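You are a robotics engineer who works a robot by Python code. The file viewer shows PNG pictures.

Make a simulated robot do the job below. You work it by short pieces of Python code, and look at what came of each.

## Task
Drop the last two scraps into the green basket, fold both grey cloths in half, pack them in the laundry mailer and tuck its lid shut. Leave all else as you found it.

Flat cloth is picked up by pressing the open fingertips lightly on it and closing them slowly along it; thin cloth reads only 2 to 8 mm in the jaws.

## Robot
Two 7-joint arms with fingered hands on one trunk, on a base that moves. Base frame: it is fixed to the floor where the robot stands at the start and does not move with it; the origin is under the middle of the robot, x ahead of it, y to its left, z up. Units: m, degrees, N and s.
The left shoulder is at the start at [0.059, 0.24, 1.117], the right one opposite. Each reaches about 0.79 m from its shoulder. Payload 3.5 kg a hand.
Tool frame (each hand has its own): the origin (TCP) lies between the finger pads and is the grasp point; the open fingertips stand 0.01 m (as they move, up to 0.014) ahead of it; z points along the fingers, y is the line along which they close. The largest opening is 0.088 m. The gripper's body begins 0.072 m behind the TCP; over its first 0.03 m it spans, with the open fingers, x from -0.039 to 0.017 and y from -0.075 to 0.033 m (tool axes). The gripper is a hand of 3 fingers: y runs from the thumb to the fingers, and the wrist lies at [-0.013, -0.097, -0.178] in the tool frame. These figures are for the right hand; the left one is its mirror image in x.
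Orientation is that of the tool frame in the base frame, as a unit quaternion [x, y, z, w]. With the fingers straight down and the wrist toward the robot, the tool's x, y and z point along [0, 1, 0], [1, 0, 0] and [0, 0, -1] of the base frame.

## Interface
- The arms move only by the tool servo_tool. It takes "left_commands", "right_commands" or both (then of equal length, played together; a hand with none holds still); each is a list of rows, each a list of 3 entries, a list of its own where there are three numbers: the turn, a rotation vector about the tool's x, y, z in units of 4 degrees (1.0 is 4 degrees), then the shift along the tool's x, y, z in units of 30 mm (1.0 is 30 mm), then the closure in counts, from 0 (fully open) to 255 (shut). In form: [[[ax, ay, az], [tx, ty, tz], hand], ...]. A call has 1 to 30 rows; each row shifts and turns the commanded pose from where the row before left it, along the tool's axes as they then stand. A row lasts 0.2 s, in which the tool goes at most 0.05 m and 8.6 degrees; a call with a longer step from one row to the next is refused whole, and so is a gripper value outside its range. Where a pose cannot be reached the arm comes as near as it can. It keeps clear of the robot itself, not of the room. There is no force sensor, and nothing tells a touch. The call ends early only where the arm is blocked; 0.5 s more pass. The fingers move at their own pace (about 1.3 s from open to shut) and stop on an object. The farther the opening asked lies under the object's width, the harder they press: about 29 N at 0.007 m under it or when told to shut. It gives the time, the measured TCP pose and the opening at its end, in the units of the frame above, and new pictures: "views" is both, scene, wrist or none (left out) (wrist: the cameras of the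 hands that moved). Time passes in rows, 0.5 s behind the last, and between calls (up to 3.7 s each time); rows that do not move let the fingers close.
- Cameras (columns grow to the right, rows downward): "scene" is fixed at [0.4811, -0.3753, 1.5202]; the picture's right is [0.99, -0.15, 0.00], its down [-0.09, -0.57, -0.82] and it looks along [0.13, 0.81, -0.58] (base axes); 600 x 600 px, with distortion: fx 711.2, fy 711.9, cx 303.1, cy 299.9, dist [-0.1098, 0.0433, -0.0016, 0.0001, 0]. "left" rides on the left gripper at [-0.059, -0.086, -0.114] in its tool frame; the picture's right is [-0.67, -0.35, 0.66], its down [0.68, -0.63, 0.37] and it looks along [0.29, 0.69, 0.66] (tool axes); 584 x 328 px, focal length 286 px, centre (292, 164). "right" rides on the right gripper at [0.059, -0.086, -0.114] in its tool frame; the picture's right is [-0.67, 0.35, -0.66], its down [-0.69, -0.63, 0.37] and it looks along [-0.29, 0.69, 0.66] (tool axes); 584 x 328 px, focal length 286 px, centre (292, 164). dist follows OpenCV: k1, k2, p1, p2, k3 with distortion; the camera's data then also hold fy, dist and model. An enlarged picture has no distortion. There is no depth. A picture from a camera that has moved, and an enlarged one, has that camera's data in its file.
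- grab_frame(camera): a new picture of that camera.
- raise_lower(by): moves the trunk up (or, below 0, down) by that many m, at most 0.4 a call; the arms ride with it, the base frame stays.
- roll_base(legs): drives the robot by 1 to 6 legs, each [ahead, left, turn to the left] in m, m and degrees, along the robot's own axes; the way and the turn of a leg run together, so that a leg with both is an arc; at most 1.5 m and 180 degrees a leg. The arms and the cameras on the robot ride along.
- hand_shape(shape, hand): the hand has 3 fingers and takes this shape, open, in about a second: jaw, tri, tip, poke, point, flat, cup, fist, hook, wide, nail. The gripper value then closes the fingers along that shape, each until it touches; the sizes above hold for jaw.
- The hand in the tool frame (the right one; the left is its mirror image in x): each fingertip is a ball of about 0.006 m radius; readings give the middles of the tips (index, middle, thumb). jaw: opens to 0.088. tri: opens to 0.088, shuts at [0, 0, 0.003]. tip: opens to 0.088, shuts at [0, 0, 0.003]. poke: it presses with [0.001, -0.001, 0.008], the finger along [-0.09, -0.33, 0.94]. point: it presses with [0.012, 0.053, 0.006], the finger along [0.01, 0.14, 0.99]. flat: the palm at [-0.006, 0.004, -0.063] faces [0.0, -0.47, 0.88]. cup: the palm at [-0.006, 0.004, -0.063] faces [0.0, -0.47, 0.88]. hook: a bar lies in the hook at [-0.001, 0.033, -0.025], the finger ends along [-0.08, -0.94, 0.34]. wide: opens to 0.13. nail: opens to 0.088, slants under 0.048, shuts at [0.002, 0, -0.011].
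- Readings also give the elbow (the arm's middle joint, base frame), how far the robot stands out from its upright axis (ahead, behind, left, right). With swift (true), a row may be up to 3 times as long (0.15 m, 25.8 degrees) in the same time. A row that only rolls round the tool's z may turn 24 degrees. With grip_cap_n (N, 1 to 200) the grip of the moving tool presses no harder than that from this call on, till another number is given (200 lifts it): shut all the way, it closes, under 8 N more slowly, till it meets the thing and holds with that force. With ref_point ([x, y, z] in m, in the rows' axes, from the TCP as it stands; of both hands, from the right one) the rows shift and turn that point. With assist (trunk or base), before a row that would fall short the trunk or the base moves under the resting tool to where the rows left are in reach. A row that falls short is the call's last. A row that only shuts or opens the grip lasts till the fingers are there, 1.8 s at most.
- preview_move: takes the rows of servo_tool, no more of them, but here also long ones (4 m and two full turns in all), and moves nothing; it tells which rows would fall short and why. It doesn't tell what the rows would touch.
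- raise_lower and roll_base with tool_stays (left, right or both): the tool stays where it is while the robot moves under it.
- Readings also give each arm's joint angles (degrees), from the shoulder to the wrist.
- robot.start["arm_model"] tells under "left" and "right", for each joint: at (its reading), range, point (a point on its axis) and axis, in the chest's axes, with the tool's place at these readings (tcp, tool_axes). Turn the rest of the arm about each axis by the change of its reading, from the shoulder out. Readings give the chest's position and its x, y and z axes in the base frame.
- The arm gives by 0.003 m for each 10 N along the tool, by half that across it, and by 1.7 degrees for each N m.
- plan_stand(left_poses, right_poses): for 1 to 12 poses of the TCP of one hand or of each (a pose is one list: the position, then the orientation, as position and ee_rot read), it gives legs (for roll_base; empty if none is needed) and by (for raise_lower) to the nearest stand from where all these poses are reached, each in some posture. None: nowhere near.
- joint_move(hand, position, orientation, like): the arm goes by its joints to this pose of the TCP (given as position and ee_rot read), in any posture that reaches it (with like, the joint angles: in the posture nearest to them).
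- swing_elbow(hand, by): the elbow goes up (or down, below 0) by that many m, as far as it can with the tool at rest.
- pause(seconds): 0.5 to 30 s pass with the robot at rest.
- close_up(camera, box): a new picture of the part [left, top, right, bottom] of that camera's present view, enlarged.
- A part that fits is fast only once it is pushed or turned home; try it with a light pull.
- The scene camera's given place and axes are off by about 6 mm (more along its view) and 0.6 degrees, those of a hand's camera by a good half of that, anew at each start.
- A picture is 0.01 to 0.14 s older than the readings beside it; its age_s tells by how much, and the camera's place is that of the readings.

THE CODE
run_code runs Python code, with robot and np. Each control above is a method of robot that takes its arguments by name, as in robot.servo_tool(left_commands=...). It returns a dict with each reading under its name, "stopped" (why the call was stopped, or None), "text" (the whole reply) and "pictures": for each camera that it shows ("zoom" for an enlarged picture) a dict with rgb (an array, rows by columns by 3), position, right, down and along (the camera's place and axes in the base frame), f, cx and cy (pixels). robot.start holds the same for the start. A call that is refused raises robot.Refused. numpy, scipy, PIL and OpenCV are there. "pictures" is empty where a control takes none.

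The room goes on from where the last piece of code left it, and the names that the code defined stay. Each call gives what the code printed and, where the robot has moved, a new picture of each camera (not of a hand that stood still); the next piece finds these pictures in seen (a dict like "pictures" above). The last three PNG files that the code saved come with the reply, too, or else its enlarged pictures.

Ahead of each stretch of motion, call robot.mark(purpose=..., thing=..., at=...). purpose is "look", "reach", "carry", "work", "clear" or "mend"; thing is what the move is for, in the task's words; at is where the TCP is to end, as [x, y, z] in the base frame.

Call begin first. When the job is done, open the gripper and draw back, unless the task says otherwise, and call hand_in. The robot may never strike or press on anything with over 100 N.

Request:
begin()

```text
The code runs in /workdir/runs/start0.
time: 0.0
left_position: [0.3973, 0.3895, 1.0798]
left_ee_rot: [0.708, 0.706, 0.0, 0.0]
left_width: 0.0877
left_shape: jaw
left_fingertips: [[-0.0051, 0.0493, 0.0023], [0.0086, 0.0499, 0.0029], [0.0003, -0.0499, 0.0004]]
left_joint angles: [-6.3, 91.7, 45.5, 125.3, 118.1, -99.2, 65.8]
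left_elbow: [0.0775, 0.5396, 1.1397]
right_position: [0.4032, -0.0348, 1.1448]
right_ee_rot: [0.707, 0.707, -0.001, -0.001]
right_width: 0.0875
right_shape: jaw
right_fingertips: [[0.005, 0.0495, 0.003], [-0.0084, 0.0497, 0.0032], [0.0007, -0.0502, 0.0006]]
right_joint angles: [128.5, 54.5, -72.4, 121.0, -126.2, 112.8, -121.6]
right_elbow: [0.3074, -0.3347, 1.314]
trunk travel left (down, up): [-0.2, 0.255]
robot x, y, heading: [0.003, 0.0012, 0.1]
stands out: [0.467, 0.23, 0.609, 0.39]
chest position: [0.0243, 0.0023, 1.1224]
chest axes: [[0.9849, -0.0002, -0.1733], [0.0, 1.0, -0.0013], [0.1733, 0.0013, 0.9849]]
at 0 s; pictures: scene, right, left
```

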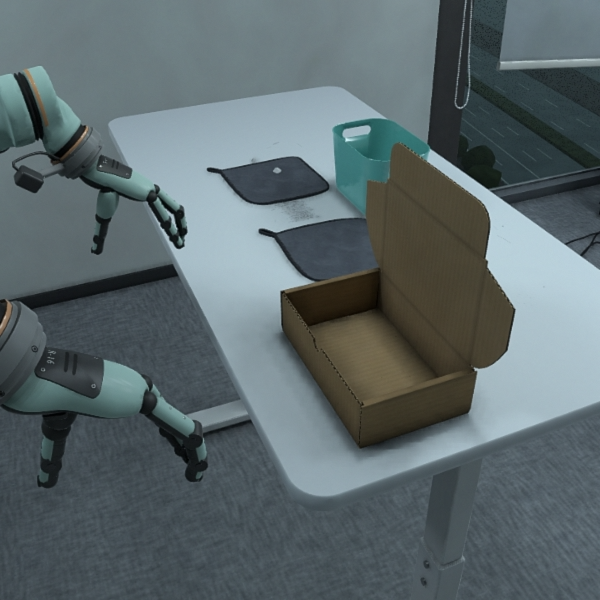

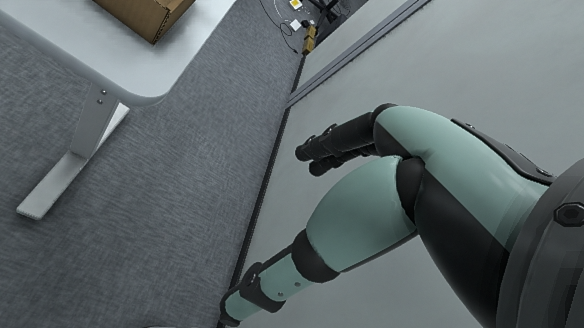

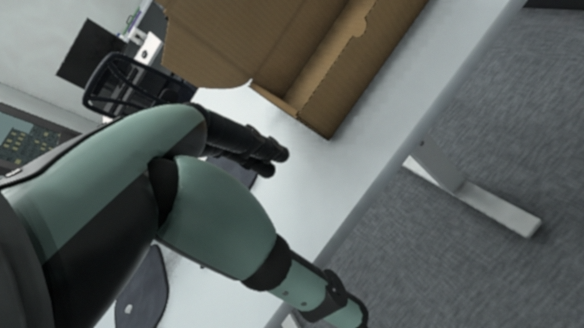

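```python
import json
print(robot.start.keys())
print(robot.start['text'])
print(json.dumps(robot.start['arm_model'],default=str))
for k,v in robot.start['pictures'].items():
    print(k,{a:b for a,b in v.items() if a!='rgb'})
z1=robot.close_up(camera='scene',box=[190,120,350,280])
z2=robot.close_up(camera='scene',box=[260,130,560,460])
z3=robot.close_up(camera='scene',box=[310,90,450,230])
```

```text
dict_keys(['stopped', 'text', 'time', 'left_position', 'left_ee_rot', 'left_width', 'left_shape', 'left_fingertips', 'left_joint angles', 'left_elbow', 'right_position', 'right_ee_rot', 'right_width', 'right_shape', 'right_fingertips', 'right_joint angles', 'right_elbow', 'trunk travel left (down, up)', 'robot x, y, heading', 'stands out', 'chest position', 'chest axes', 'pictures', 'arm_model'])
time: 0.0
left_position: [0.3973, 0.3895, 1.0798]
left_ee_rot: [0.708, 0.706, 0.0, 0.0]
left_width: 0.0877
left_shape: jaw
left_fingertips: [[-0.0051, 0.0493, 0.0023], [0.0086, 0.0499, 0.0029], [0.0003, -0.0499, 0.0004]]
left_joint angles: [-6.3, 91.7, 45.5, 125.3, 118.1, -99.2, 65.8]
left_elbow: [0.0775, 0.5396, 1.1397]
right_position: [0.4032, -0.0348, 1.1448]
right_ee_rot: [0.707, 0.707, -0.001, -0.001]
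right_width: 0.0875
right_shape: jaw
right_fingertips: [[0.005, 0.0495, 0.003], [-0.0084, 0.0497, 0.0032], [0.0007, -0.0502, 0.0006]]
right_joint angles: [128.5, 54.5, -72.4, 121.0, -126.2, 112.8, -121.6]
right_elbow: [0.3074, -0.3347, 1.314]
trunk travel left (down, up): [-0.2, 0.255]
robot x, y, heading: [0.003, 0.0012, 0.1]
stands out: [0.467, 0.23, 0.609, 0.39]
chest position: [0.0243, 0.0023, 1.1224]
chest axes: [[0.9849, -0.0002, -0.1733], [0.0, 1.0, -0.0013], [0.1733, 0.0013, 0.9849]]
{"left": {"at": [-6.29, 91.66, 45.5, 125.32, 118.09, -99.19, 65.81], "range": [[-66.0, 170.0], [-23.0, 147.0], [-147.0, 147.0], [2.0, 144.0], [-164.0, 164.0], [-164.0, 164.0], [-172.0, 172.0]], "point": [[0.037, 0.1716, 0.001], [0.0348, 0.2389, 0.0012], [0.0321, 0.3292, 0.0041], [0.0481, 0.5399, 0.0292], [0.1193, 0.5108, 0.0865], [0.2448, 0.399, 0.1841], [0.2851, 0.399, 0.1466]], "axis": [[0.001, -0.955, -0.2967], [0.9942, 0.0327, -0.1021], [0.0296, -0.9991, -0.0316], [0.6369, 0.0432, -0.7697], [-0.6457, 0.5754, -0.5019], [-0.9044, -0.3537, -0.2385], [-0.7322, -0.0009, 0.6811]], "slides": [false, false, false, false, false, false, false], "tcp": [0.3713, 0.3865, 0.0259], "tool_axes": [[0.0006, 1.0, 0.002], [0.9846, -0.001, 0.1749], [0.1749, 0.0019, -0.9846]]}, "right": {"at": [128.46, 54.53, -72.45, 121.01, -126.15, 112.77, -121.64], "range": [[-66.0, 170.0], [-23.0, 147.0], [-147.0, 147.0], [2.0, 144.0], [-164.0, 164.0], [-164.0, 164.0], [-172.0, 172.0]], "point": [[0.037, -0.1744, 0.0006], [0.0526, -0.2323, 0.0314], [0.1087, -0.2715, 0.0904], [0.2472, -0.337, 0.238], [0.2579, -0.2434, 0.2558], [0.2398, -0.05, 0.2482], [0.28, -0.0499, 0.2107]], "axis": [[-0.0005, -0.9557, 0.2943], [0.6239, -0.2303, -0.7468], [0.621, -0.4341, 0.6527], [-0.7379, -0.043, 0.6735], [-0.0934, 0.9949, -0.0388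], [-0.1371, 0.4556, -0.8796], [0.7316, 0.0018, -0.6817]], "slides": [false, false, false, false, false, false, false], "tcp": [0.3661, -0.0369, 0.09], "tool_axes": [[-0.0009, 1.0, 0.0017], [0.9847, 0.0006, 0.174], [0.174, 0.0019, -0.9847]]}}
scene {'position': array([ 0.4811, -0.3753,  1.5202]), 'right': array([ 0.988 , -0.1545,  0.    ]), 'down': array([-0.0889, -0.5682, -0.8181]), 'along': array([ 0.1264,  0.8083, -0.5751]), 'f': 711.2, 'cx': 303.1, 'cy': 299.9, 'fy': 711.9, 'dist': array([-1.098e-01,  4.330e-02, -1.600e-03,  1.000e-04,  0.000e+00]), 'model': 'radial', 'age_s': 0.056}
right {'position': array([0.3185, 0.0245, 1.2581]), 'right': array([ 0.349 , -0.6694,  0.6558]), 'down': array([-0.6294, -0.6858, -0.3651]), 'along': array([ 0.6942, -0.2853, -0.6608]), 'f': 286.0, 'cx': 292.0, 'cy': 164.0, 'age_s': 0.024}
left {'position': array([0.3126, 0.3296, 1.1945]), 'right': array([-0.3502, -0.6692, -0.6554]), 'down': array([-0.6284,  0.6868, -0.3654]), 'along': array([ 0.6946,  0.2839, -0.661 ]), 'f': 286.0, 'cx': 292.0, 'cy': 164.0, 'age_s': 0.037}
at 0 s; pictures: 002_zoom.png, 003_zoom.png, 004_zoom.png
```

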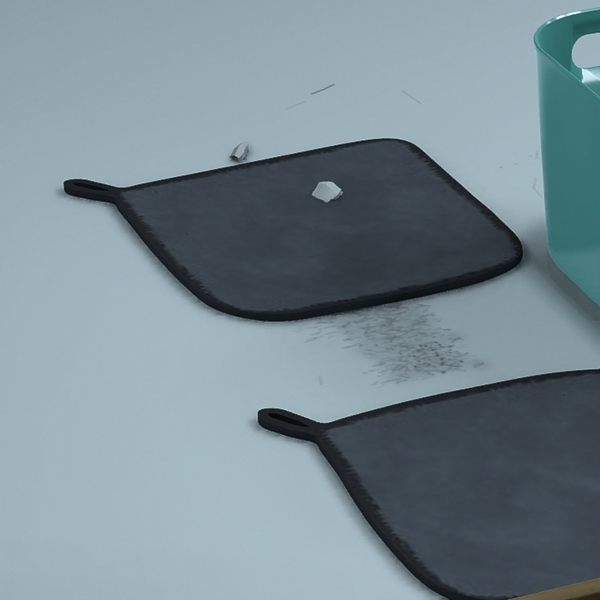

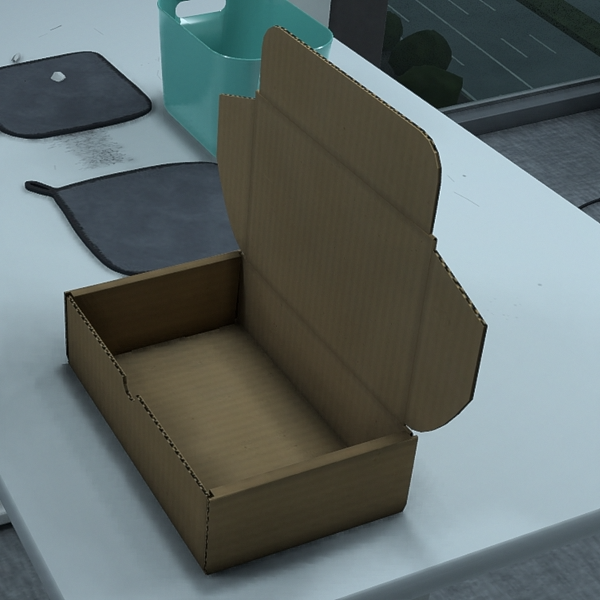

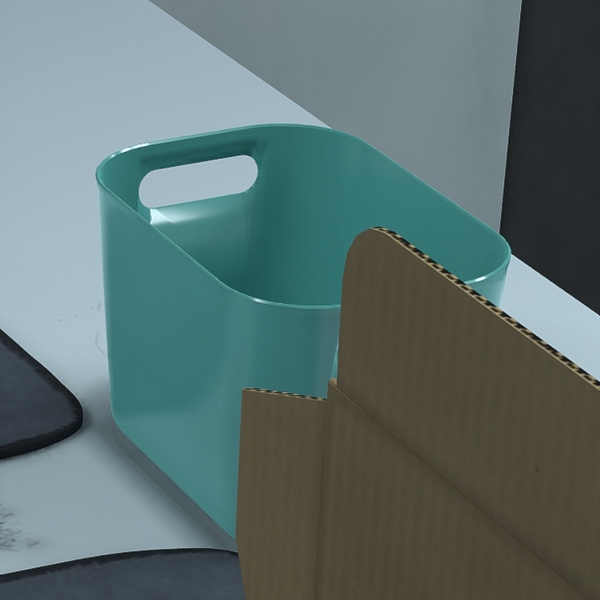

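```python
Z={}
Z['s_cloth']=z1['pictures']['zoom'];Z['s_box']=z2['pictures']['zoom'];Z['s_bask']=z3['pictures']['zoom']
for k,v in Z.items(): print(k,{a:b for a,b in v.items() if a!='rgb'})
Z['l_box']=robot.close_up(camera='left',box=[150,0,450,170])['pictures']['zoom']
Z['r_box']=robot.close_up(camera='right',box=[50,0,250,130])['pictures']['zoom']
Z['l_cloth']=robot.close_up(camera='left',box=[90,220,230,328])['pictures']['zoom']
for k in ['l_box','r_box','l_cloth']: print(k,Z[k]['rgb'].shape,{a:b for a,b in Z[k].items() if a!='rgb'})
```

```text
s_cloth {'position': array([ 0.4811, -0.3753,  1.5202]), 'right': array([ 0.988 , -0.1545,  0.    ]), 'down': array([-0.0889, -0.5682, -0.8181]), 'along': array([ 0.1264,  0.8083, -0.5751]), 'f': 2644.8, 'cx': 424.4, 'cy': 673.9, 'age_s': 0.056}
s_box {'position': array([ 0.4811, -0.3753,  1.5202]), 'right': array([ 0.988 , -0.1545,  0.    ]), 'down': array([-0.0889, -0.5682, -0.8181]), 'along': array([ 0.1264,  0.8083, -0.5751]), 'f': 1269.2, 'cx': 104.7, 'cy': 308.2, 'age_s': 0.056}
s_bask {'position': array([ 0.4811, -0.3753,  1.5202]), 'right': array([ 0.988 , -0.1545,  0.    ]), 'down': array([-0.0889, -0.5682, -0.8181]), 'along': array([ 0.1264,  0.8083, -0.5751]), 'f': 2997.4, 'cx': -28.3, 'cy': 894.4, 'age_s': 0.056}
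l_box (328, 584, 3) {'position': array([0.3126, 0.3296, 1.1945]), 'right': array([-0.3502, -0.6692, -0.6554]), 'down': array([-0.6284,  0.6868, -0.3654]), 'along': array([ 0.6946,  0.2839, -0.661 ]), 'f': 551.7, 'cx': 276.6, 'cy': 316.4, 'age_s': 0.037}
r_box (328, 584, 3) {'position': array([0.3185, 0.0245, 1.2581]), 'right': array([ 0.349 , -0.6694,  0.6558]), 'down': array([-0.6294, -0.6858, -0.3651]), 'along': array([ 0.6942, -0.2853, -0.6608]), 'f': 721.5, 'cx': 650.3, 'cy': 413.8, 'age_s': 0.024}
l_cloth (328, 584, 3) {'position': array([0.3126, 0.3296, 1.1945]), 'right': array([-0.3502, -0.6692, -0.6554]), 'down': array([-0.6284,  0.6868, -0.3654]), 'along': array([ 0.6946,  0.2839, -0.661 ]), 'f': 868.5, 'cx': 692.9, 'cy': -170.1, 'age_s': 0.037}
at 0 s; pictures: 005_zoom.png, 006_zoom.png, 007_zoom.png
```

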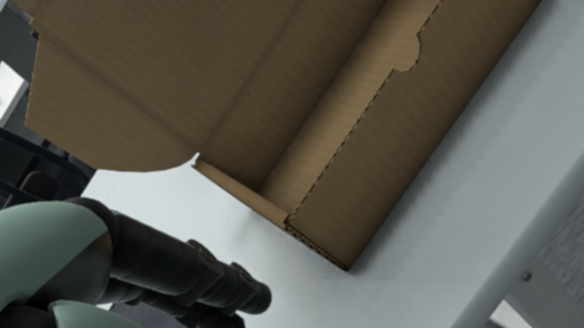

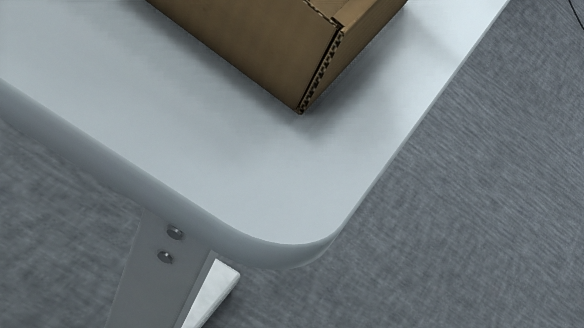

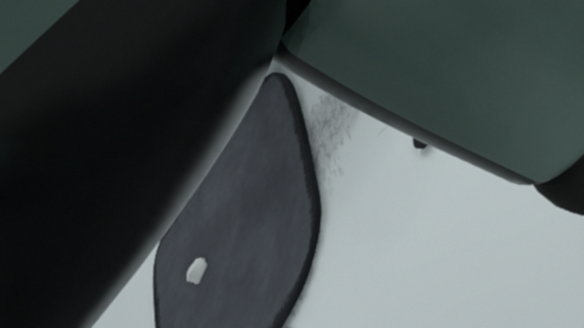

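```python
import cv2
from PIL import Image
from scipy.spatial.transform import Rotation as Rot
np.set_printoptions(precision=4,suppress=True,linewidth=160)
def ray(p,u,v):
    if 'dist' in p and p['dist'] is not None:
        K=np.array([[p['f'],0,p['cx']],[0,p.get('fy',p['f']),p['cy']],[0,0,1]])
        x,y=cv2.undistortPoints(np.array([[[u,v]]],float),K,np.array(p['dist'],float))[0,0]
    else:
        x=(u-p['cx'])/p['f'];y=(v-p['cy'])/p['f']
    d=x*np.array(p['right'])+y*np.array(p['down'])+np.array(p['along'])
    return np.array(p['position'],float),d/np.linalg.norm(d)
def onz(p,u,v,z):
    o,d=ray(p,u,v);return o+d*(z-o[2])/d[2]
def tri(*obs):
    A=np.zeros((3,3));b=np.zeros(3);rs=[]
    for p,u,v in obs:
        o,d=ray(p,u,v);M=np.eye(3)-np.outer(d,d);A+=M;b+=M@o;rs.append((o,M))
    X=np.linalg.solve(A,b)
    return X,[round(float(np.linalg.norm(M@(X-o))),4) for o,M in rs]
def proj(p,X):
    d=np.array(X)-np.array(p['position']);x=d@p['right']/(d@p['along']);y=d@p['down']/(d@p['along'])
    if 'dist' in p and p['dist'] is not None:
        k1,k2,p1,p2,k3=p['dist'];r2=x*x+y*y;s=1+k1*r2+k2*r2*r2+k3*r2**3
        x,y=x*s+2*p1*x*y+p2*(r2+2*x*x),y*s+p1*(r2+2*y*y)+2*p2*x*y
        return np.array([p['f']*x+p['cx'],p.get('fy',p['f'])*y+p['cy']])
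    return np.array([p['f']*x+p['cx'],p['f']*y+p['cy']])
print('near front bottom',tri((Z['s_box'],207,573),(Z['r_box'],300,113)))
print('near front top',tri((Z['s_box'],210,496),(Z['r_box'],340,28)))
print('far front bottom',tri((Z['s_box'],68,361),(Z['l_box'],347,271)))
print('far front top',tri((Z['s_box'],66,293),(Z['l_box'],286,226)))
print('far back top',tri((Z['s_box'],241,252),(Z['l_box'],196,160)))
print('scrap1',tri((Z['s_cloth'],327,191),(Z['l_cloth'],197,270)))
print('loop2',tri((Z['s_cloth'],262,416),(Z['l_cloth'],420,146)))
```

```text
near front bottom (array([0.6268, 0.1528, 0.9363]), [0.0018, 0.0018])
near front top (array([0.6261, 0.1544, 0.9991]), [0.0021, 0.0021])
far front bottom (array([0.5706, 0.3823, 0.9338]), [0.0016, 0.0016])
far front top (array([0.5705, 0.3822, 0.9965]), [0.0013, 0.0013])
far back top (array([0.7081, 0.4105, 0.9992]), [0.0023, 0.0023])
scrap1 (array([0.6267, 0.8823, 0.937 ]), [0.0002, 0.0002])
loop2 (array([0.5695, 0.6615, 0.9322]), [0.0001, 0.0001])
at 0 s; pictures: none, as the robot has not moved
```

```python
def projN(p,X):
    d=X-np.array(p['position']);w=d@p['along'];x=d@p['right']/w;y=d@p['down']/w
    if 'dist' in p and p['dist'] is not None:
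        k1,k2,p1,p2,k3=p['dist'];r2=x*x+y*y;s=1+k1*r2+k2*r2*r2+k3*r2**3
        x,y=x*s+2*p1*x*y+p2*(r2+2*x*x),y*s+p1*(r2+2*y*y)+2*p2*x*y
    u=p['f']*x+p['cx'];v=p.get('fy',p['f'])*y+p['cy']
    u=np.where(w>0,u,-1e4)
    return u,v
def topview(p,z,xr,yr,res=0.001,name=None,grid=0.05,gain=1.0):
    # picture: up = +x, left = +y
    xs=np.arange(xr[1],xr[0],-res);ys=np.arange(yr[1],yr[0],-res)
    Y,X=np.meshgrid(ys,xs);P=np.stack([X,Y,np.full_like(X,z)],-1)
    u,v=projN(p,P)
    im=cv2.remap(np.ascontiguousarray(p['rgb']),u.astype(np.float32),v.astype(np.float32),cv2.INTER_CUBIC)
    im=np.clip(im.astype(float)*gain,0,255).astype(np.uint8)
    if grid:
        ov=im.copy()
        for x in np.arange(np.ceil(xr[0]/grid)*grid,xr[1],grid):
            r=int(round((xr[1]-x)/res));cv2.line(ov,(0,r),(im.shape[1],r),(255,255,0),1);cv2.putText(im,'%.2f'%x,(2,r-2),0,0.4,(255,60,60),1);cv2.putText(ov,'%.2f'%x,(2,r-2),0,0.4,(255,60,60),1)
        for y in np.arange(np.ceil(yr[0]/grid)*grid,yr[1],grid):
            c=int(round((yr[1]-y)/res));cv2.line(ov,(c,0),(c,im.shape[0]),(255,255,0),1);cv2.putText(im,'%.2f'%y,(c+2,12),0,0.4,(255,60,60),1);cv2.putText(ov,'%.2f'%y,(c+2,12),0,0.4,(255,60,60),1)
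        im=cv2.addWeighted(im,0.7,ov,0.3,0)
    if name: Image.fromarray(im).save(name)
    return im
S0=robot.start['pictures']['scene']
topview(S0,0.933,(0.4,1.25),(0.0,1.45),0.00125,'top.png',gain=1.3)
Z['s_c2']=robot.close_up(camera='scene',box=[250,190,390,310])['pictures']['zoom']
Z['s_scr']=robot.close_up(camera='scene',box=[240,140,300,190])['pictures']['zoom']
Image.fromarray(Z['s_c2']['rgb']).save('a.png');Image.fromarray(Z['s_scr']['rgb']).save('b.png')
```

```text
at 0 s; pictures: top.png, a.png, b.png
```

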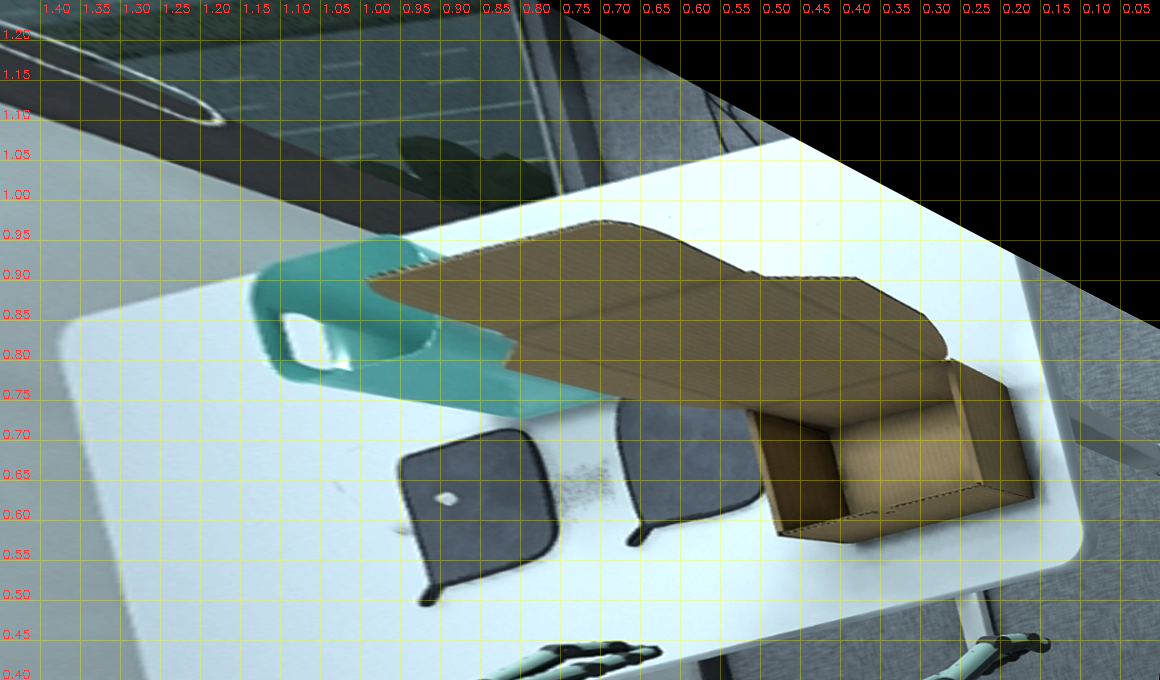

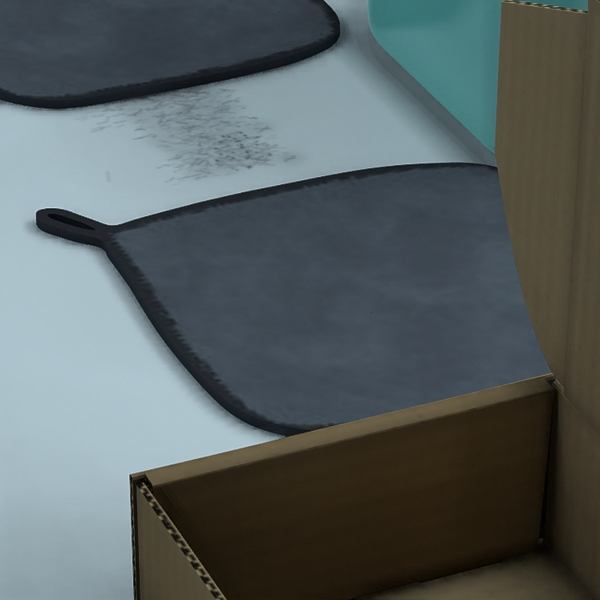

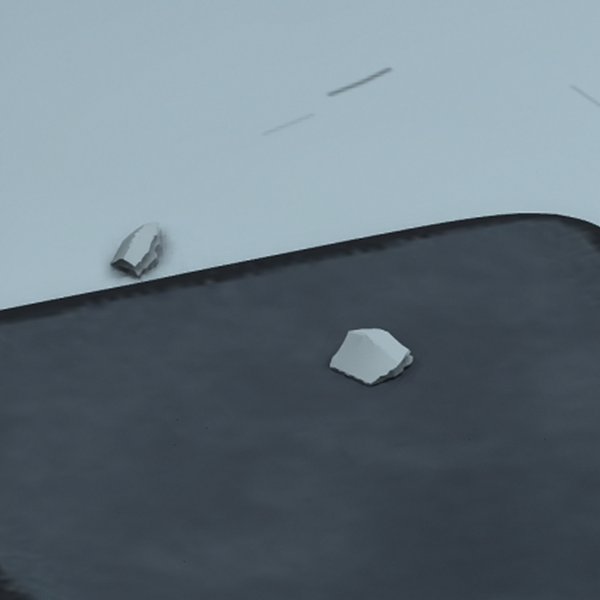

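```python
Z['s_lidtop']=robot.close_up(camera='scene',box=[350,130,510,290])['pictures']['zoom']
Z['s_lidbot']=robot.close_up(camera='scene',box=[400,245,540,425])['pictures']['zoom']
Z['l_lid']=robot.close_up(camera='left',box=[120,0,300,120])['pictures']['zoom']
def up(p,name,k=1.5,gain=1.4):
    im=np.clip(p['rgb'].astype(float)*gain,0,255).astype(np.uint8)
    im=cv2.resize(im,None,fx=k,fy=k,interpolation=cv2.INTER_CUBIC);Image.fromarray(im).save(name)
up(Z['s_lidtop'],'a.png',1.5);up(Z['s_lidbot'],'b.png',1.5);up(Z['l_lid'],'c.png',1.5)
```

```text
at 0 s; pictures: a.png, b.png, c.png
```

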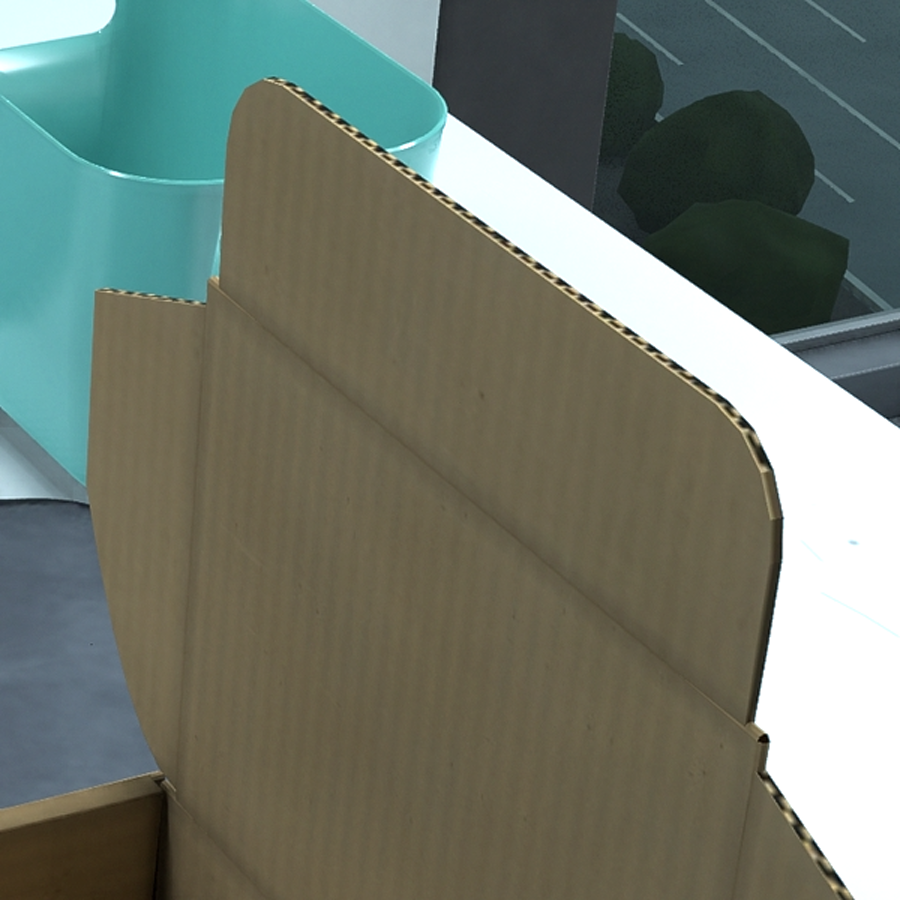

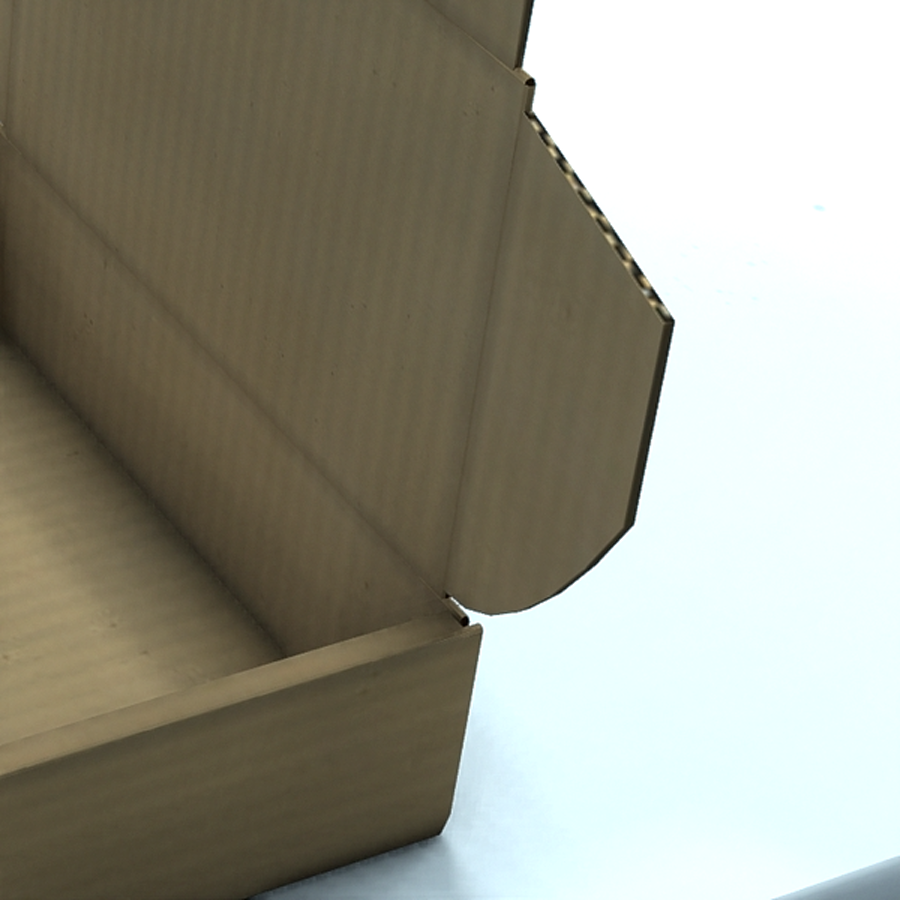

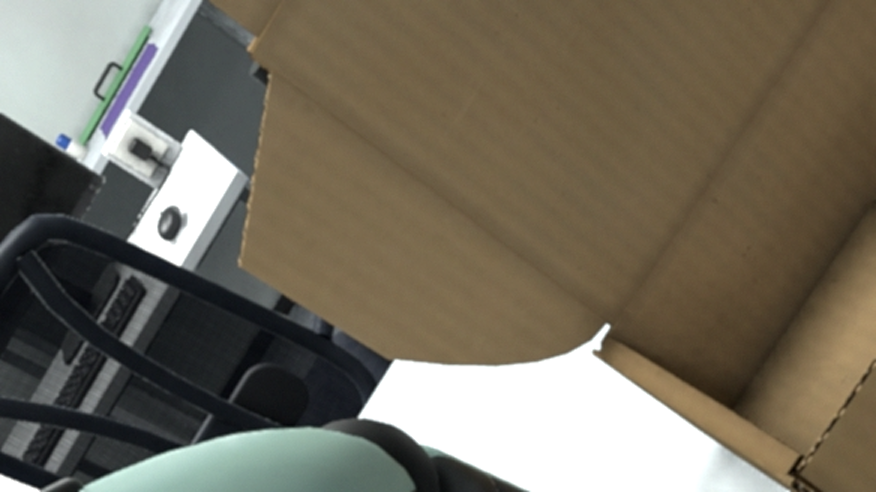

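```python
k=1.5
def q(p,u,v,k=1.5): return (p,(u+0.5)/k-0.5,(v+0.5)/k-0.5)
pts={}
pts['lidL_top']=tri(q(Z['s_lidtop'],210,281),q(Z['l_lid'],251,50))
pts['flapL_root_top']=tri(q(Z['s_lidtop'],206,303),q(Z['l_lid'],270,75))
pts['flapL_tip_top']=tri(q(Z['s_lidtop'],96,291),q(Z['l_lid'],241,265))
pts['flapL_root_bot']=tri(q(Z['s_lidtop'],172,785),q(Z['l_lid'],610,325))
for a,b in pts.items(): print(a,b)
# table edges
for nm,pp in [('front',[(110,125),(160,235),(210,335),(250,418),(285,480)]),('right',[(345,492),(450,455),(590,404)]),('back',[(345,90),(430,150),(520,215),(598,270)]),('left',[(120,117),(320,87)])]:
    print(nm,[onz(S0,u,v,0.932)[:2].round(3).tolist() for u,v in pp])
for nm,(u,v) in dict(nfb=(207,573),nbb=(404,511),ffb=(68,361)).items(): print(nm,onz(Z['s_box'],u,v,0.932))
for nm,(u,v) in dict(nft=(210,496),nbt=(416,434),fft=(66,293),fbt=(241,252),notch=(133,398)).items(): print(nm,onz(Z['s_box'],u,v,0.996))
for nm,(u,v) in dict(b1=(113,420),b2=(130,447),b3=(235,540)).items(): print(nm,onz(Z['s_bask'],u,v,0.932))
for z in (1.03,1.05,1.07):
  print(z,[onz(Z['s_bask'],u,v,z)[:2].round(3).tolist() for u,v in [(97,178),(120,150),(270,125),(340,130),(510,250),(480,280),(310,307),(240,295)]])
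```

```text
lidL_top (array([0.709 , 0.4029, 1.1371]), [0.001, 0.001])
flapL_root_top (array([0.7092, 0.4056, 1.1301]), [0.0013, 0.0013])
flapL_tip_top (array([0.6964, 0.4551, 1.111 ]), [0.001, 0.001])
flapL_root_bot (array([0.7089, 0.4047, 1.0007]), [0.0025, 0.0025])
front [[0.286, 1.196], [0.404, 0.673], [0.474, 0.39], [0.512, 0.224], [0.54, 0.125]]
right [[0.6, 0.1], [0.725, 0.132], [0.919, 0.181]]
back [[0.856, 1.34], [0.954, 0.944], [1.026, 0.648], [1.077, 0.46]]
left [[0.305, 1.243], [0.798, 1.373]]
nfb [0.629  0.1589 0.932 ]
nbb [0.7688 0.1923 0.932 ]
ffb [0.572  0.3867 0.932 ]
nft [0.6281 0.1604 0.996 ]
nbt [0.7686 0.1952 0.996 ]
fft [0.5714 0.3849 0.996 ]
fbt [0.7111 0.4193 0.996 ]
notch [0.5988 0.2579 0.996 ]
b1 [0.728  0.8007 0.932 ]
b2 [0.7302 0.7738 0.932 ]
b3 [0.7562 0.6845 0.932 ]
1.03 [[0.725, 0.836], [0.741, 0.866], [0.813, 0.885], [0.843, 0.874], [0.878, 0.733], [0.857, 0.706], [0.783, 0.691], [0.758, 0.706]]
1.05 [[0.715, 0.786], [0.731, 0.815], [0.8, 0.834], [0.828, 0.823], [0.861, 0.688], [0.841, 0.662], [0.771, 0.647], [0.747, 0.662]]
1.07 [[0.705, 0.737], [0.72, 0.765], [0.786, 0.782], [0.813, 0.772], [0.845, 0.643], [0.826, 0.618], [0.758, 0.604], [0.736, 0.618]]
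at 0 s; pictures: none, as the robot has not moved
```

```python
from scipy.optimize import least_squares
TH=np.radians(13.7)
RT=Rot.from_euler('z',TH).as_matrix()   # table frame (u,v,z) -> base
def B(p): return RT@np.array(p,float)
def T(p): return RT.T@np.array(p,float)
R0=np.array([[0,1,0],[1,0,0],[0,0,-1.]]).T  # fingers down, wrist toward robot (table frame)
def ori(yaw=0,pitch=0,roll=0):
    # table frame; pitch>0: fingers point ahead; roll>0: fingers point to the tool's left; then yaw about vertical
    return Rot.from_euler('z',yaw,degrees=True).as_matrix()@Rot.from_euler('x',roll,degrees=True).as_matrix()@Rot.from_euler('y',-pitch,degrees=True).as_matrix()@R0
AM=robot.start['arm_model']
def fk(side,qd,full=False):
    m=AM[side];R=np.eye(3);t=np.zeros(3);P=[]
    for i in range(7):
        p=np.array(m['point'][i]);a=np.array(m['axis'][i]);a=a/np.linalg.norm(a)
        P.append(R@p+t)
        Ri=Rot.from_rotvec(a*np.radians(qd[i]-m['at'][i])).as_matrix()
        t=R@(p-Ri@p)+t;R=R@Ri
    pos=R@np.array(m['tcp'])+t;Rt=R@np.array(m['tool_axes']).T
    return (pos,Rt,P) if full else (pos,Rt)
def ik(side,pT,RT_,chest,q0,w=0.002):
    cp,cR=chest
    p=cR.T@(np.array(pT)-cp);Rr=cR.T@RT_
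    rg=np.array(AM[side]['range']);q0=np.clip(q0,rg[:,0]+1,rg[:,1]-1)
    def f(qd):
        a,b=fk(side,qd)
        return np.r_[(a-p)*10,Rot.from_matrix(b@Rr.T).as_rotvec()*2,w*np.radians(qd-q0)]
    s=least_squares(f,q0,bounds=(rg[:,0],rg[:,1]),x_scale=50,max_nfev=60)
    a,b=fk(side,s.x)
    return s.x,np.linalg.norm(a-p),np.degrees(Rot.from_matrix(b@Rr.T).magnitude())
def chest_at(u,v,dz):
    return np.array([u+0.021,v,1.1224+dz]),np.array(robot.start['chest axes']).T
print('foot tip',T(tri((robot.start['pictures']['right'],29,213),(robot.start['pictures']['left'],533,229))[0]))
for nm,X in dict(edge=(0.474,0.39,0.93),boxn=(0.628,0.158,0.93),boxf=(0.5714,0.385,0.93),boxb=(0.7686,0.195,0.93),scrapA=(0.6267,0.8823,0.937),b1=(0.728,0.8007,0.932),b3=(0.7562,0.6845,0.932)).items(): print(nm,T(X))
print('scrapB',T(onz(Z['s_scr'],138,252,0.936)),'scrapA',T(onz(Z['s_scr'],371,358,0.94)))
for dz in (0.0,0.1,0.18,0.25):
    ch=chest_at(0.25,0.545,dz);print('dz',dz)
    for side,p,R in [('left',(0.795,0.78,0.94),ori(0)),('left',(0.96,0.55,1.08),ori(-25,15)),('left',(0.73,0.47,0.94),ori(-30)),('right',(0.88,0.62,0.94),ori(30)),('right',(0.73,0.34,0.94),ori(30))]:
        qq,e,a=ik(side,p,R,ch,np.array(AM[side]['at']))
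        print(side,p,qq.round(0),round(e,4),round(a,1),(ch[0]+ch[1]@fk(side,qq,True)[2][3]).round(2))
```

```text
foot tip [0.5874 0.0824 0.0427]
edge [0.5529 0.2666 0.93  ]
boxn [0.6476 0.0048 0.93  ]
boxf [0.6463 0.2387 0.93  ]
boxb [0.7929 0.0074 0.93  ]
scrapA [0.8178 0.7088 0.937 ]
b1 [0.8969 0.6055 0.932 ]
b3 [0.8968 0.4859 0.932 ]
scrapB [0.7926 0.773  0.936 ] scrapA [0.8149 0.7006 0.94  ]
dz 0.0
left (0.795, 0.78, 0.94) [-58. 147.  58. 104.  83. -47.  87.] 0.0 0.0 [0.5  0.96 1.25]
left (0.96, 0.55, 1.08) [-66. 147.  83.  98.  66. -24.  68.] 0.1491 17.2 [0.51 0.96 1.24]
left (0.73, 0.47, 0.94) [-66. 147.  78. 125.  62. -34.  87.] 0.1386 18.6 [0.51 0.96 1.24]
right (0.88, 0.62, 0.94) [  99.   22.  -77.   61. -126.   64. -161.] 0.0 0.0 [0.63 0.33 1.13]
right (0.73, 0.34, 0.94) [  91.   84.  -85.  125. -124.   52. -151.] 0.0 0.0 [0.49 0.06 1.19]
dz 0.1
left (0.795, 0.78, 0.94) [-66. 147.  51. 107.  55. -35. 104.] 0.0353 4.3 [0.51 0.97 1.32]
left (0.96, 0.55, 1.08) [ 79.  19. -32.  62.  56. -72.  38.] 0.0 0.0 [0.62 0.79 1.14]
left (0.73, 0.47, 0.94) [-66. 147.  67. 127.  43. -28.  99.] 0.1837 17.6 [0.51 0.96 1.33]
right (0.88, 0.62, 0.94) [  91.   17.  -81.   55. -130.   54. -156.] 0.0 0.0 [0.63 0.34 1.18]
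right (0.73, 0.34, 0.94) [  80.   77.  -91.  120. -143.   43. -137.] 0.0 0.0 [0.51 0.06 1.24]
dz 0.18
left (0.795, 0.78, 0.94) [ 33.  41. -29. 100.  48. -83.  65.] 0.0 0.0 [0.46 0.95 1.09]
left (0.96, 0.55, 1.08) [ 74.  19. -41.  59.  52. -59.  37.] 0.0 0.0 [0.61 0.79 1.2 ]
left (0.73, 0.47, 0.94) [-66. 147.  54. 127. 164.  23. -56.] 0.2274 21.9 [0.51 0.97 1.41]
right (0.88, 0.62, 0.94) [  83.    9.  -82.   42. -129.   45. -159.] 0.0 0.0 [0.61 0.37 1.21]
right (0.73, 0.34, 0.94) [  70.   69.  -90.  112. -156.   39. -130.] 0.0 0.0 [0.52 0.08 1.27]
dz 0.25
left (0.795, 0.78, 0.94) [ 33.  40. -37.  90.  39. -68.  64.] 0.0 0.0 [0.46 0.95 1.16]
left (0.96, 0.55, 1.08) [ 74.  19. -55.  51.  52. -43.  38.] 0.0 0.0 [0.61 0.79 1.26]
left (0.73, 0.47, 0.94) [-66. 147.  50. 127. 164.  22. -56.] 0.2741 18.9 [0.51 0.97 1.47]
right (0.88, 0.62, 0.94) [  81.   -5. -104.   15.  -92.   28. -172.] 0.005 0.9 [0.57 0.43 1.25]
right (0.73, 0.34, 0.94) [  61.   62.  -88.  102. -163.   34. -127.] 0.0 0.0 [0.52 0.09 1.29]
at 0 s; pictures: none, as the robot has not moved
```

```python
def pose7(p,R): return list(map(float,B(p)))+list(map(float,Rot.from_matrix(RT@R).as_quat()))
Lp=[pose7(*a) for a in [((0.795,0.78,0.94),ori(0)),((0.96,0.55,1.08),ori(-25,15)),((0.73,0.47,0.94),ori(-30)),((0.88,0.47,0.94),ori(-30)),((0.73,0.75,0.94),ori(-30)),((0.88,0.75,0.94),ori(-30))]]
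Rp=[pose7(*a) for a in [((0.88,0.62,0.94),ori(30)),((0.73,0.62,0.94),ori(30)),((0.73,0.34,0.94),ori(30)),((0.88,0.34,0.94),ori(30))]]
r=robot.plan_stand(left_poses=Lp,right_poses=Rp);print(r['text'])
r=robot.preview_move(left_commands=[[[0,0,5],[1,2,0],0]]);print(r['text'])
print(B((0.26,0.545,0)))
```

```text
legs: [[0.225, 0.525, 0.0], [0.0, 0.0, 15.0]]
by: -0.1
every row is in reach
left fingertips at the last pose, as now bent (base frame): [[0.5, 0.397, 1.08], [0.506, 0.409, 1.079], [0.409, 0.435, 1.081]]
[0.1235 0.5911 0.    ]
at 0 s; pictures: scene
```

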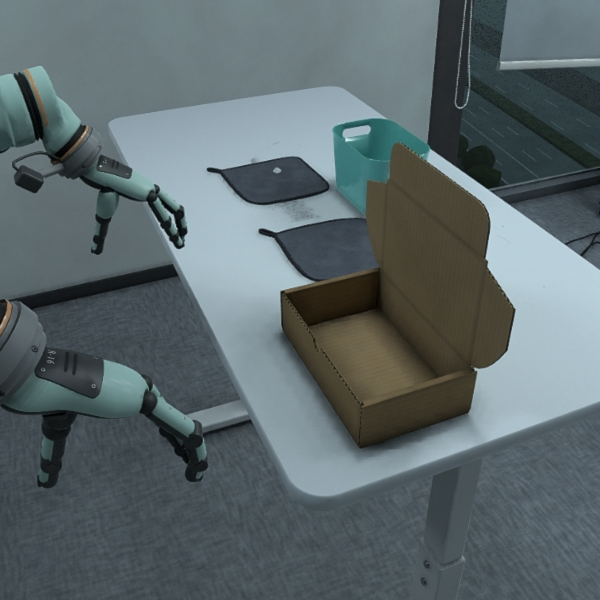

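```python
ST={}
def note(r,show=True):
    global last
    last=r
    for s in ('left','right'):
        if s+'_position' in r:
            p=T(r[s+'_position']);R=RT.T@Rot.from_quat(r[s+'_ee_rot']).as_matrix()
            ST[s]=dict(p=p,R=R,w=r[s+'_width'],q=r[s+'_joint angles'],tips=np.array(r[s+'_fingertips']),el=T(r[s+'_elbow']))
            if show:
                e=Rot.from_matrix(R@R0.T).as_euler('yxz',degrees=True)
                print(s,'p',p.round(4),'yaw,pitch,roll',np.array([e[2],-e[0],e[1]]).round(1),'w',r[s+'_width'],'q',r[s+'_joint angles'],'el',ST[s]['el'].round(2))
    if show:
        b=r['robot x, y, heading'];print('t',r['time'],'stopped',r['stopped'],'base uv',T([b[0],b[1],0])[:2].round(3),b[2],'chest',T(r['chest position']).round(3))
    return r
robot.mark(purpose='reach',thing='scraps',at=B((0.674,0.933,1.18)).tolist())
note(robot.raise_lower(by=0.1))
r=note(robot.roll_base(legs=[[0,0,13.6],[0.277,0.545,0]]))
print(r['text'])
```

```text
left p [0.4793 0.284  1.1783] yaw,pitch,roll [-13.9   0.2  -0.2] w 0.0877 q [-8.0, 100.9, 32.1, 120.1, 113.4, -83.8, 59.7] el [0.18 0.51 1.29]
right p [ 0.3849 -0.1286  1.2442] yaw,pitch,roll [-13.7  -0.2   0. ] w 0.0876 q [129.0, 53.8, -85.2, 116.3, -118.1, 97.2, -118.6] el [ 0.18 -0.39  1.44]
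t 1.8 stopped None base uv [0.003 0.   ] 0.1 chest [-0.007  0.002  1.225]
left p [0.6762 0.9409 1.1787] yaw,pitch,roll [-0.3 -0.  -0.3] w 0.0877 q [-8.0, 101.0, 32.5, 120.4, 113.8, -84.3, 60.2] el [0.33 1.08 1.29]
right p [0.68   0.5177 1.2443] yaw,pitch,roll [-0.2 -0.1 -0.1] w 0.0876 q [129.2, 54.3, -85.0, 116.8, -117.9, 97.4, -118.6] el [0.53 0.22 1.44]
t 5.9 stopped None base uv [0.271 0.55 ] 13.4 chest [0.271 0.555 1.224]
time: 5.9
left_position: [0.4341, 1.0743, 1.1787]
left_ee_rot: [0.62, 0.785, -0.002, 0.002]
left_width: 0.0877
left_shape: jaw
left_fingertips: [[-0.0051, 0.0493, 0.0023], [0.0086, 0.0499, 0.0029], [0.0003, -0.0499, 0.0004]]
left_joint angles: [-8.0, 101.0, 32.5, 120.4, 113.8, -84.3, 60.2]
left_elbow: [0.0639, 1.1317, 1.2909]
right_position: [0.538, 0.664, 1.2443]
right_ee_rot: [0.619, 0.785, -0.001, 0.0]
right_width: 0.0876
right_shape: jaw
right_fingertips: [[0.005, 0.0495, 0.003], [-0.0084, 0.0497, 0.0032], [0.0007, -0.0502, 0.0006]]
right_joint angles: [129.2, 54.3, -85.0, 116.8, -117.9, 97.4, -118.6]
right_elbow: [0.4652, 0.3376, 1.4445]
trunk travel left (down, up): [-0.3, 0.155]
robot x, y, heading: [0.1334, 0.5988, 13.4]
stands out: [0.468, 0.264, 0.61, 0.388]
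chest position: [0.1321, 0.6037, 1.2245]
chest axes: [[0.97, 0.2333, -0.0681], [-0.2341, 0.9722, -0.0043], [0.0652, 0.0201, 0.9977]]
at 6 s; pictures: scene, right, left
```

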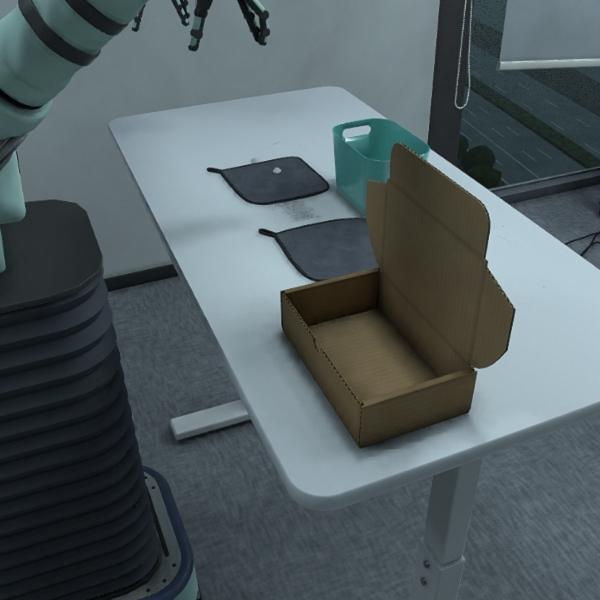

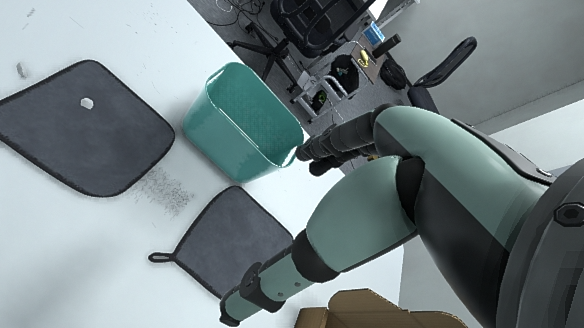

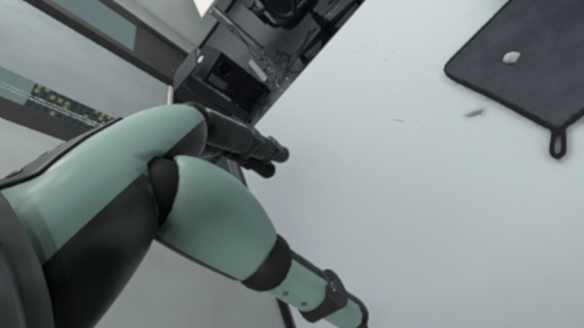

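```python
V1={k:v for k,v in seen.items()}
def zoom(cam,box): return robot.close_up(camera=cam,box=box)['pictures']['zoom']
Z['r1']=zoom('right',[0,45,130,118]);Z['l1']=zoom('left',[430,35,584,165]);Z['r2']=zoom('right',[130,170,330,310]);Z['r3']=zoom('right',[150,50,340,200])
Z['r4']=zoom('right',[0,50,200,210])
up(Z['r1'],'a.png',1.5,1.0);up(Z['l1'],'b.png',1.5,1.0)
topview(V1['right'],0.934,(0.42,1.2),(0.2,1.0),0.0008,'top.png') if False else None
def topT(p,z,ur,vr,res=0.001,name=None,grid=0.05,gain=1.0):
    pp=dict(p)
    for k in ('position','right','down','along'): pp[k]=T(p[k])
    return topview(pp,z,ur,vr,res,name,grid,gain)
topT(V1['right'],0.934,(0.65,1.12),(0.25,0.85),0.0006,'top.png');
```

```text
at 6 s; pictures: a.png, b.png, top.png
```

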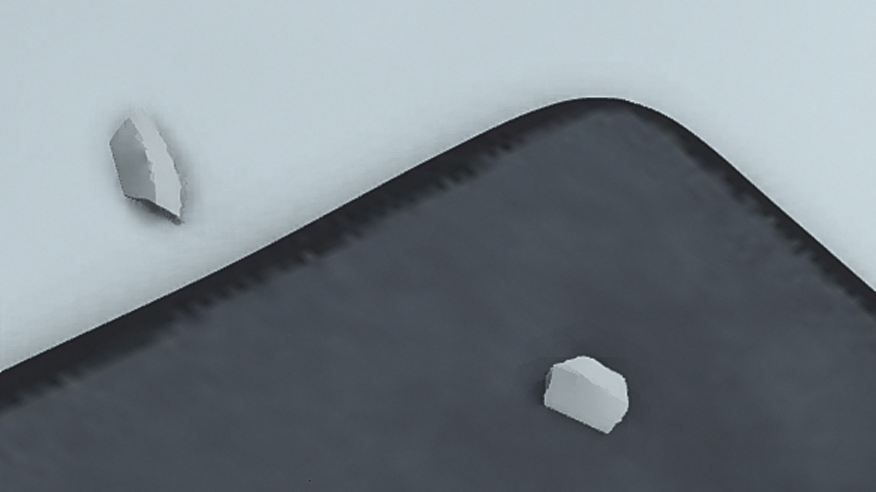

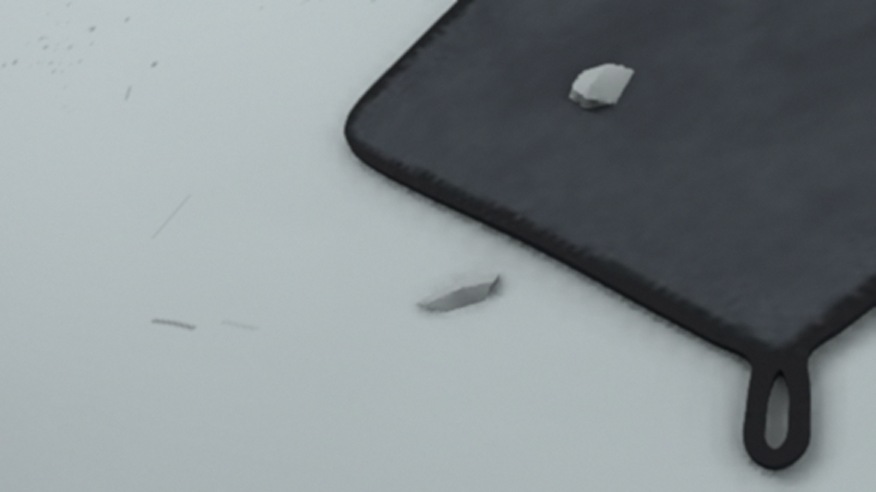

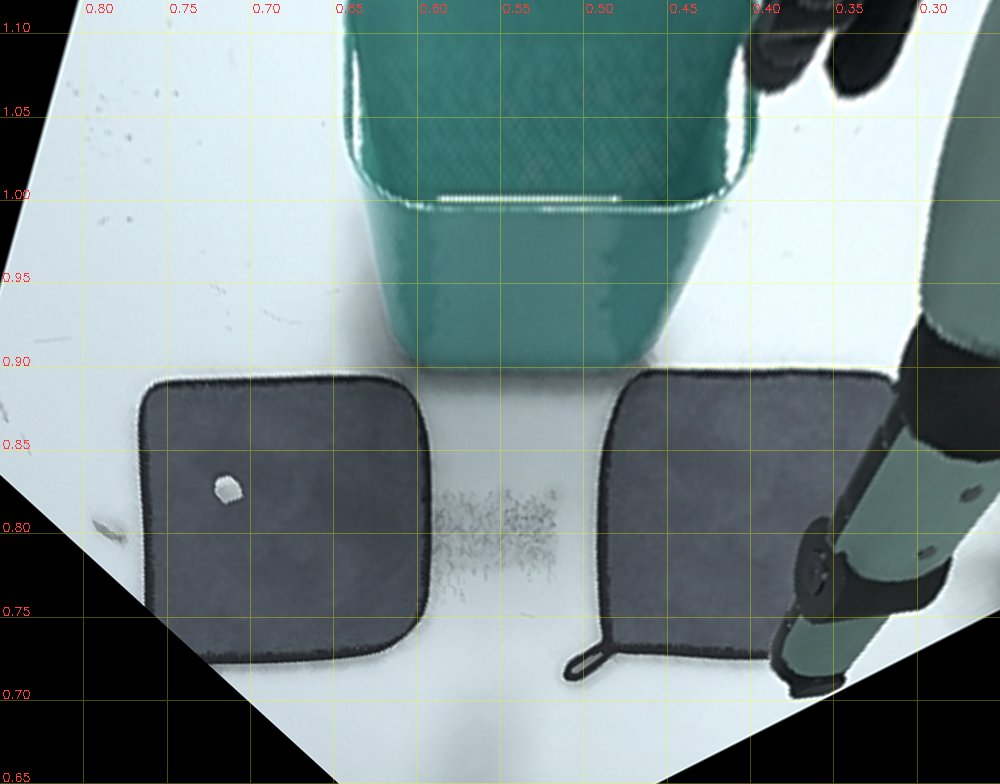

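```python
def triT(*o):
    X,e=tri(*o);return T(X).round(4),e
print('A',triT(q(Z['r1'],587,393),q(Z['l1'],601,85)),triT(q(Z['r1'],587,393),q(Z['l1'],601,85),(Z['s_scr'],371,356)))
print('B',triT(q(Z['r1'],148,168),q(Z['l1'],460,290)),triT(q(Z['r1'],148,168),q(Z['l1'],460,290),(Z['s_scr'],137,249)))
print('B near end',triT(q(Z['r1'],181,222),q(Z['l1'],498,276)),'B far end',triT(q(Z['r1'],133,112),q(Z['l1'],418,304)))
print('scratch',triT(q(Z['l1'],153,321),(Z['s_scr'],391,69)),triT(q(Z['l1'],195,327),(Z['s_scr'],329,95)))
print('loop1',triT(q(Z['l1'],777,425),(Z['s_cloth'],86,185)))
Z['r5']=zoom('right',[0,0,120,68])
Z['s_bask2']=zoom('scene',[310,90,450,230])
a=topT(Z['r1'],0.937,(0.77,0.85),(0.68,0.82),0.0002,grid=0.01);b=topT(Z['l1'],0.937,(0.77,0.85),(0.68,0.82),0.0002,grid=0.01)
Image.fromarray(np.vstack([a,b])).save('a.png')
up(Z['r3'],'b.png',1.5,1.0);up(Z['r5'],'c.png',1.5,1.0)
```

```text
A (array([0.8198, 0.71  , 0.941 ]), [0.0023, 0.0023]) (array([0.8202, 0.7097, 0.9379]), [0.0037, 0.0014, 0.0027])
B (array([0.7992, 0.7827, 0.9374]), [0.0018, 0.0018]) (array([0.7987, 0.7829, 0.9343]), [0.0037, 0.001, 0.0038])
B near end (array([0.7956, 0.7726, 0.9355]), [0.0022, 0.0022]) B far end (array([0.8061, 0.7931, 0.9366]), [0.0019, 0.0019])
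scratch (array([0.8779, 0.8518, 0.9318]), [0.0014, 0.0014]) (array([0.861 , 0.8435, 0.9322]), [0.0017, 0.0017])
loop1 (array([0.7064, 0.7687, 0.9346]), [0.0005, 0.0005])
at 6 s; pictures: a.png, b.png, c.png
```

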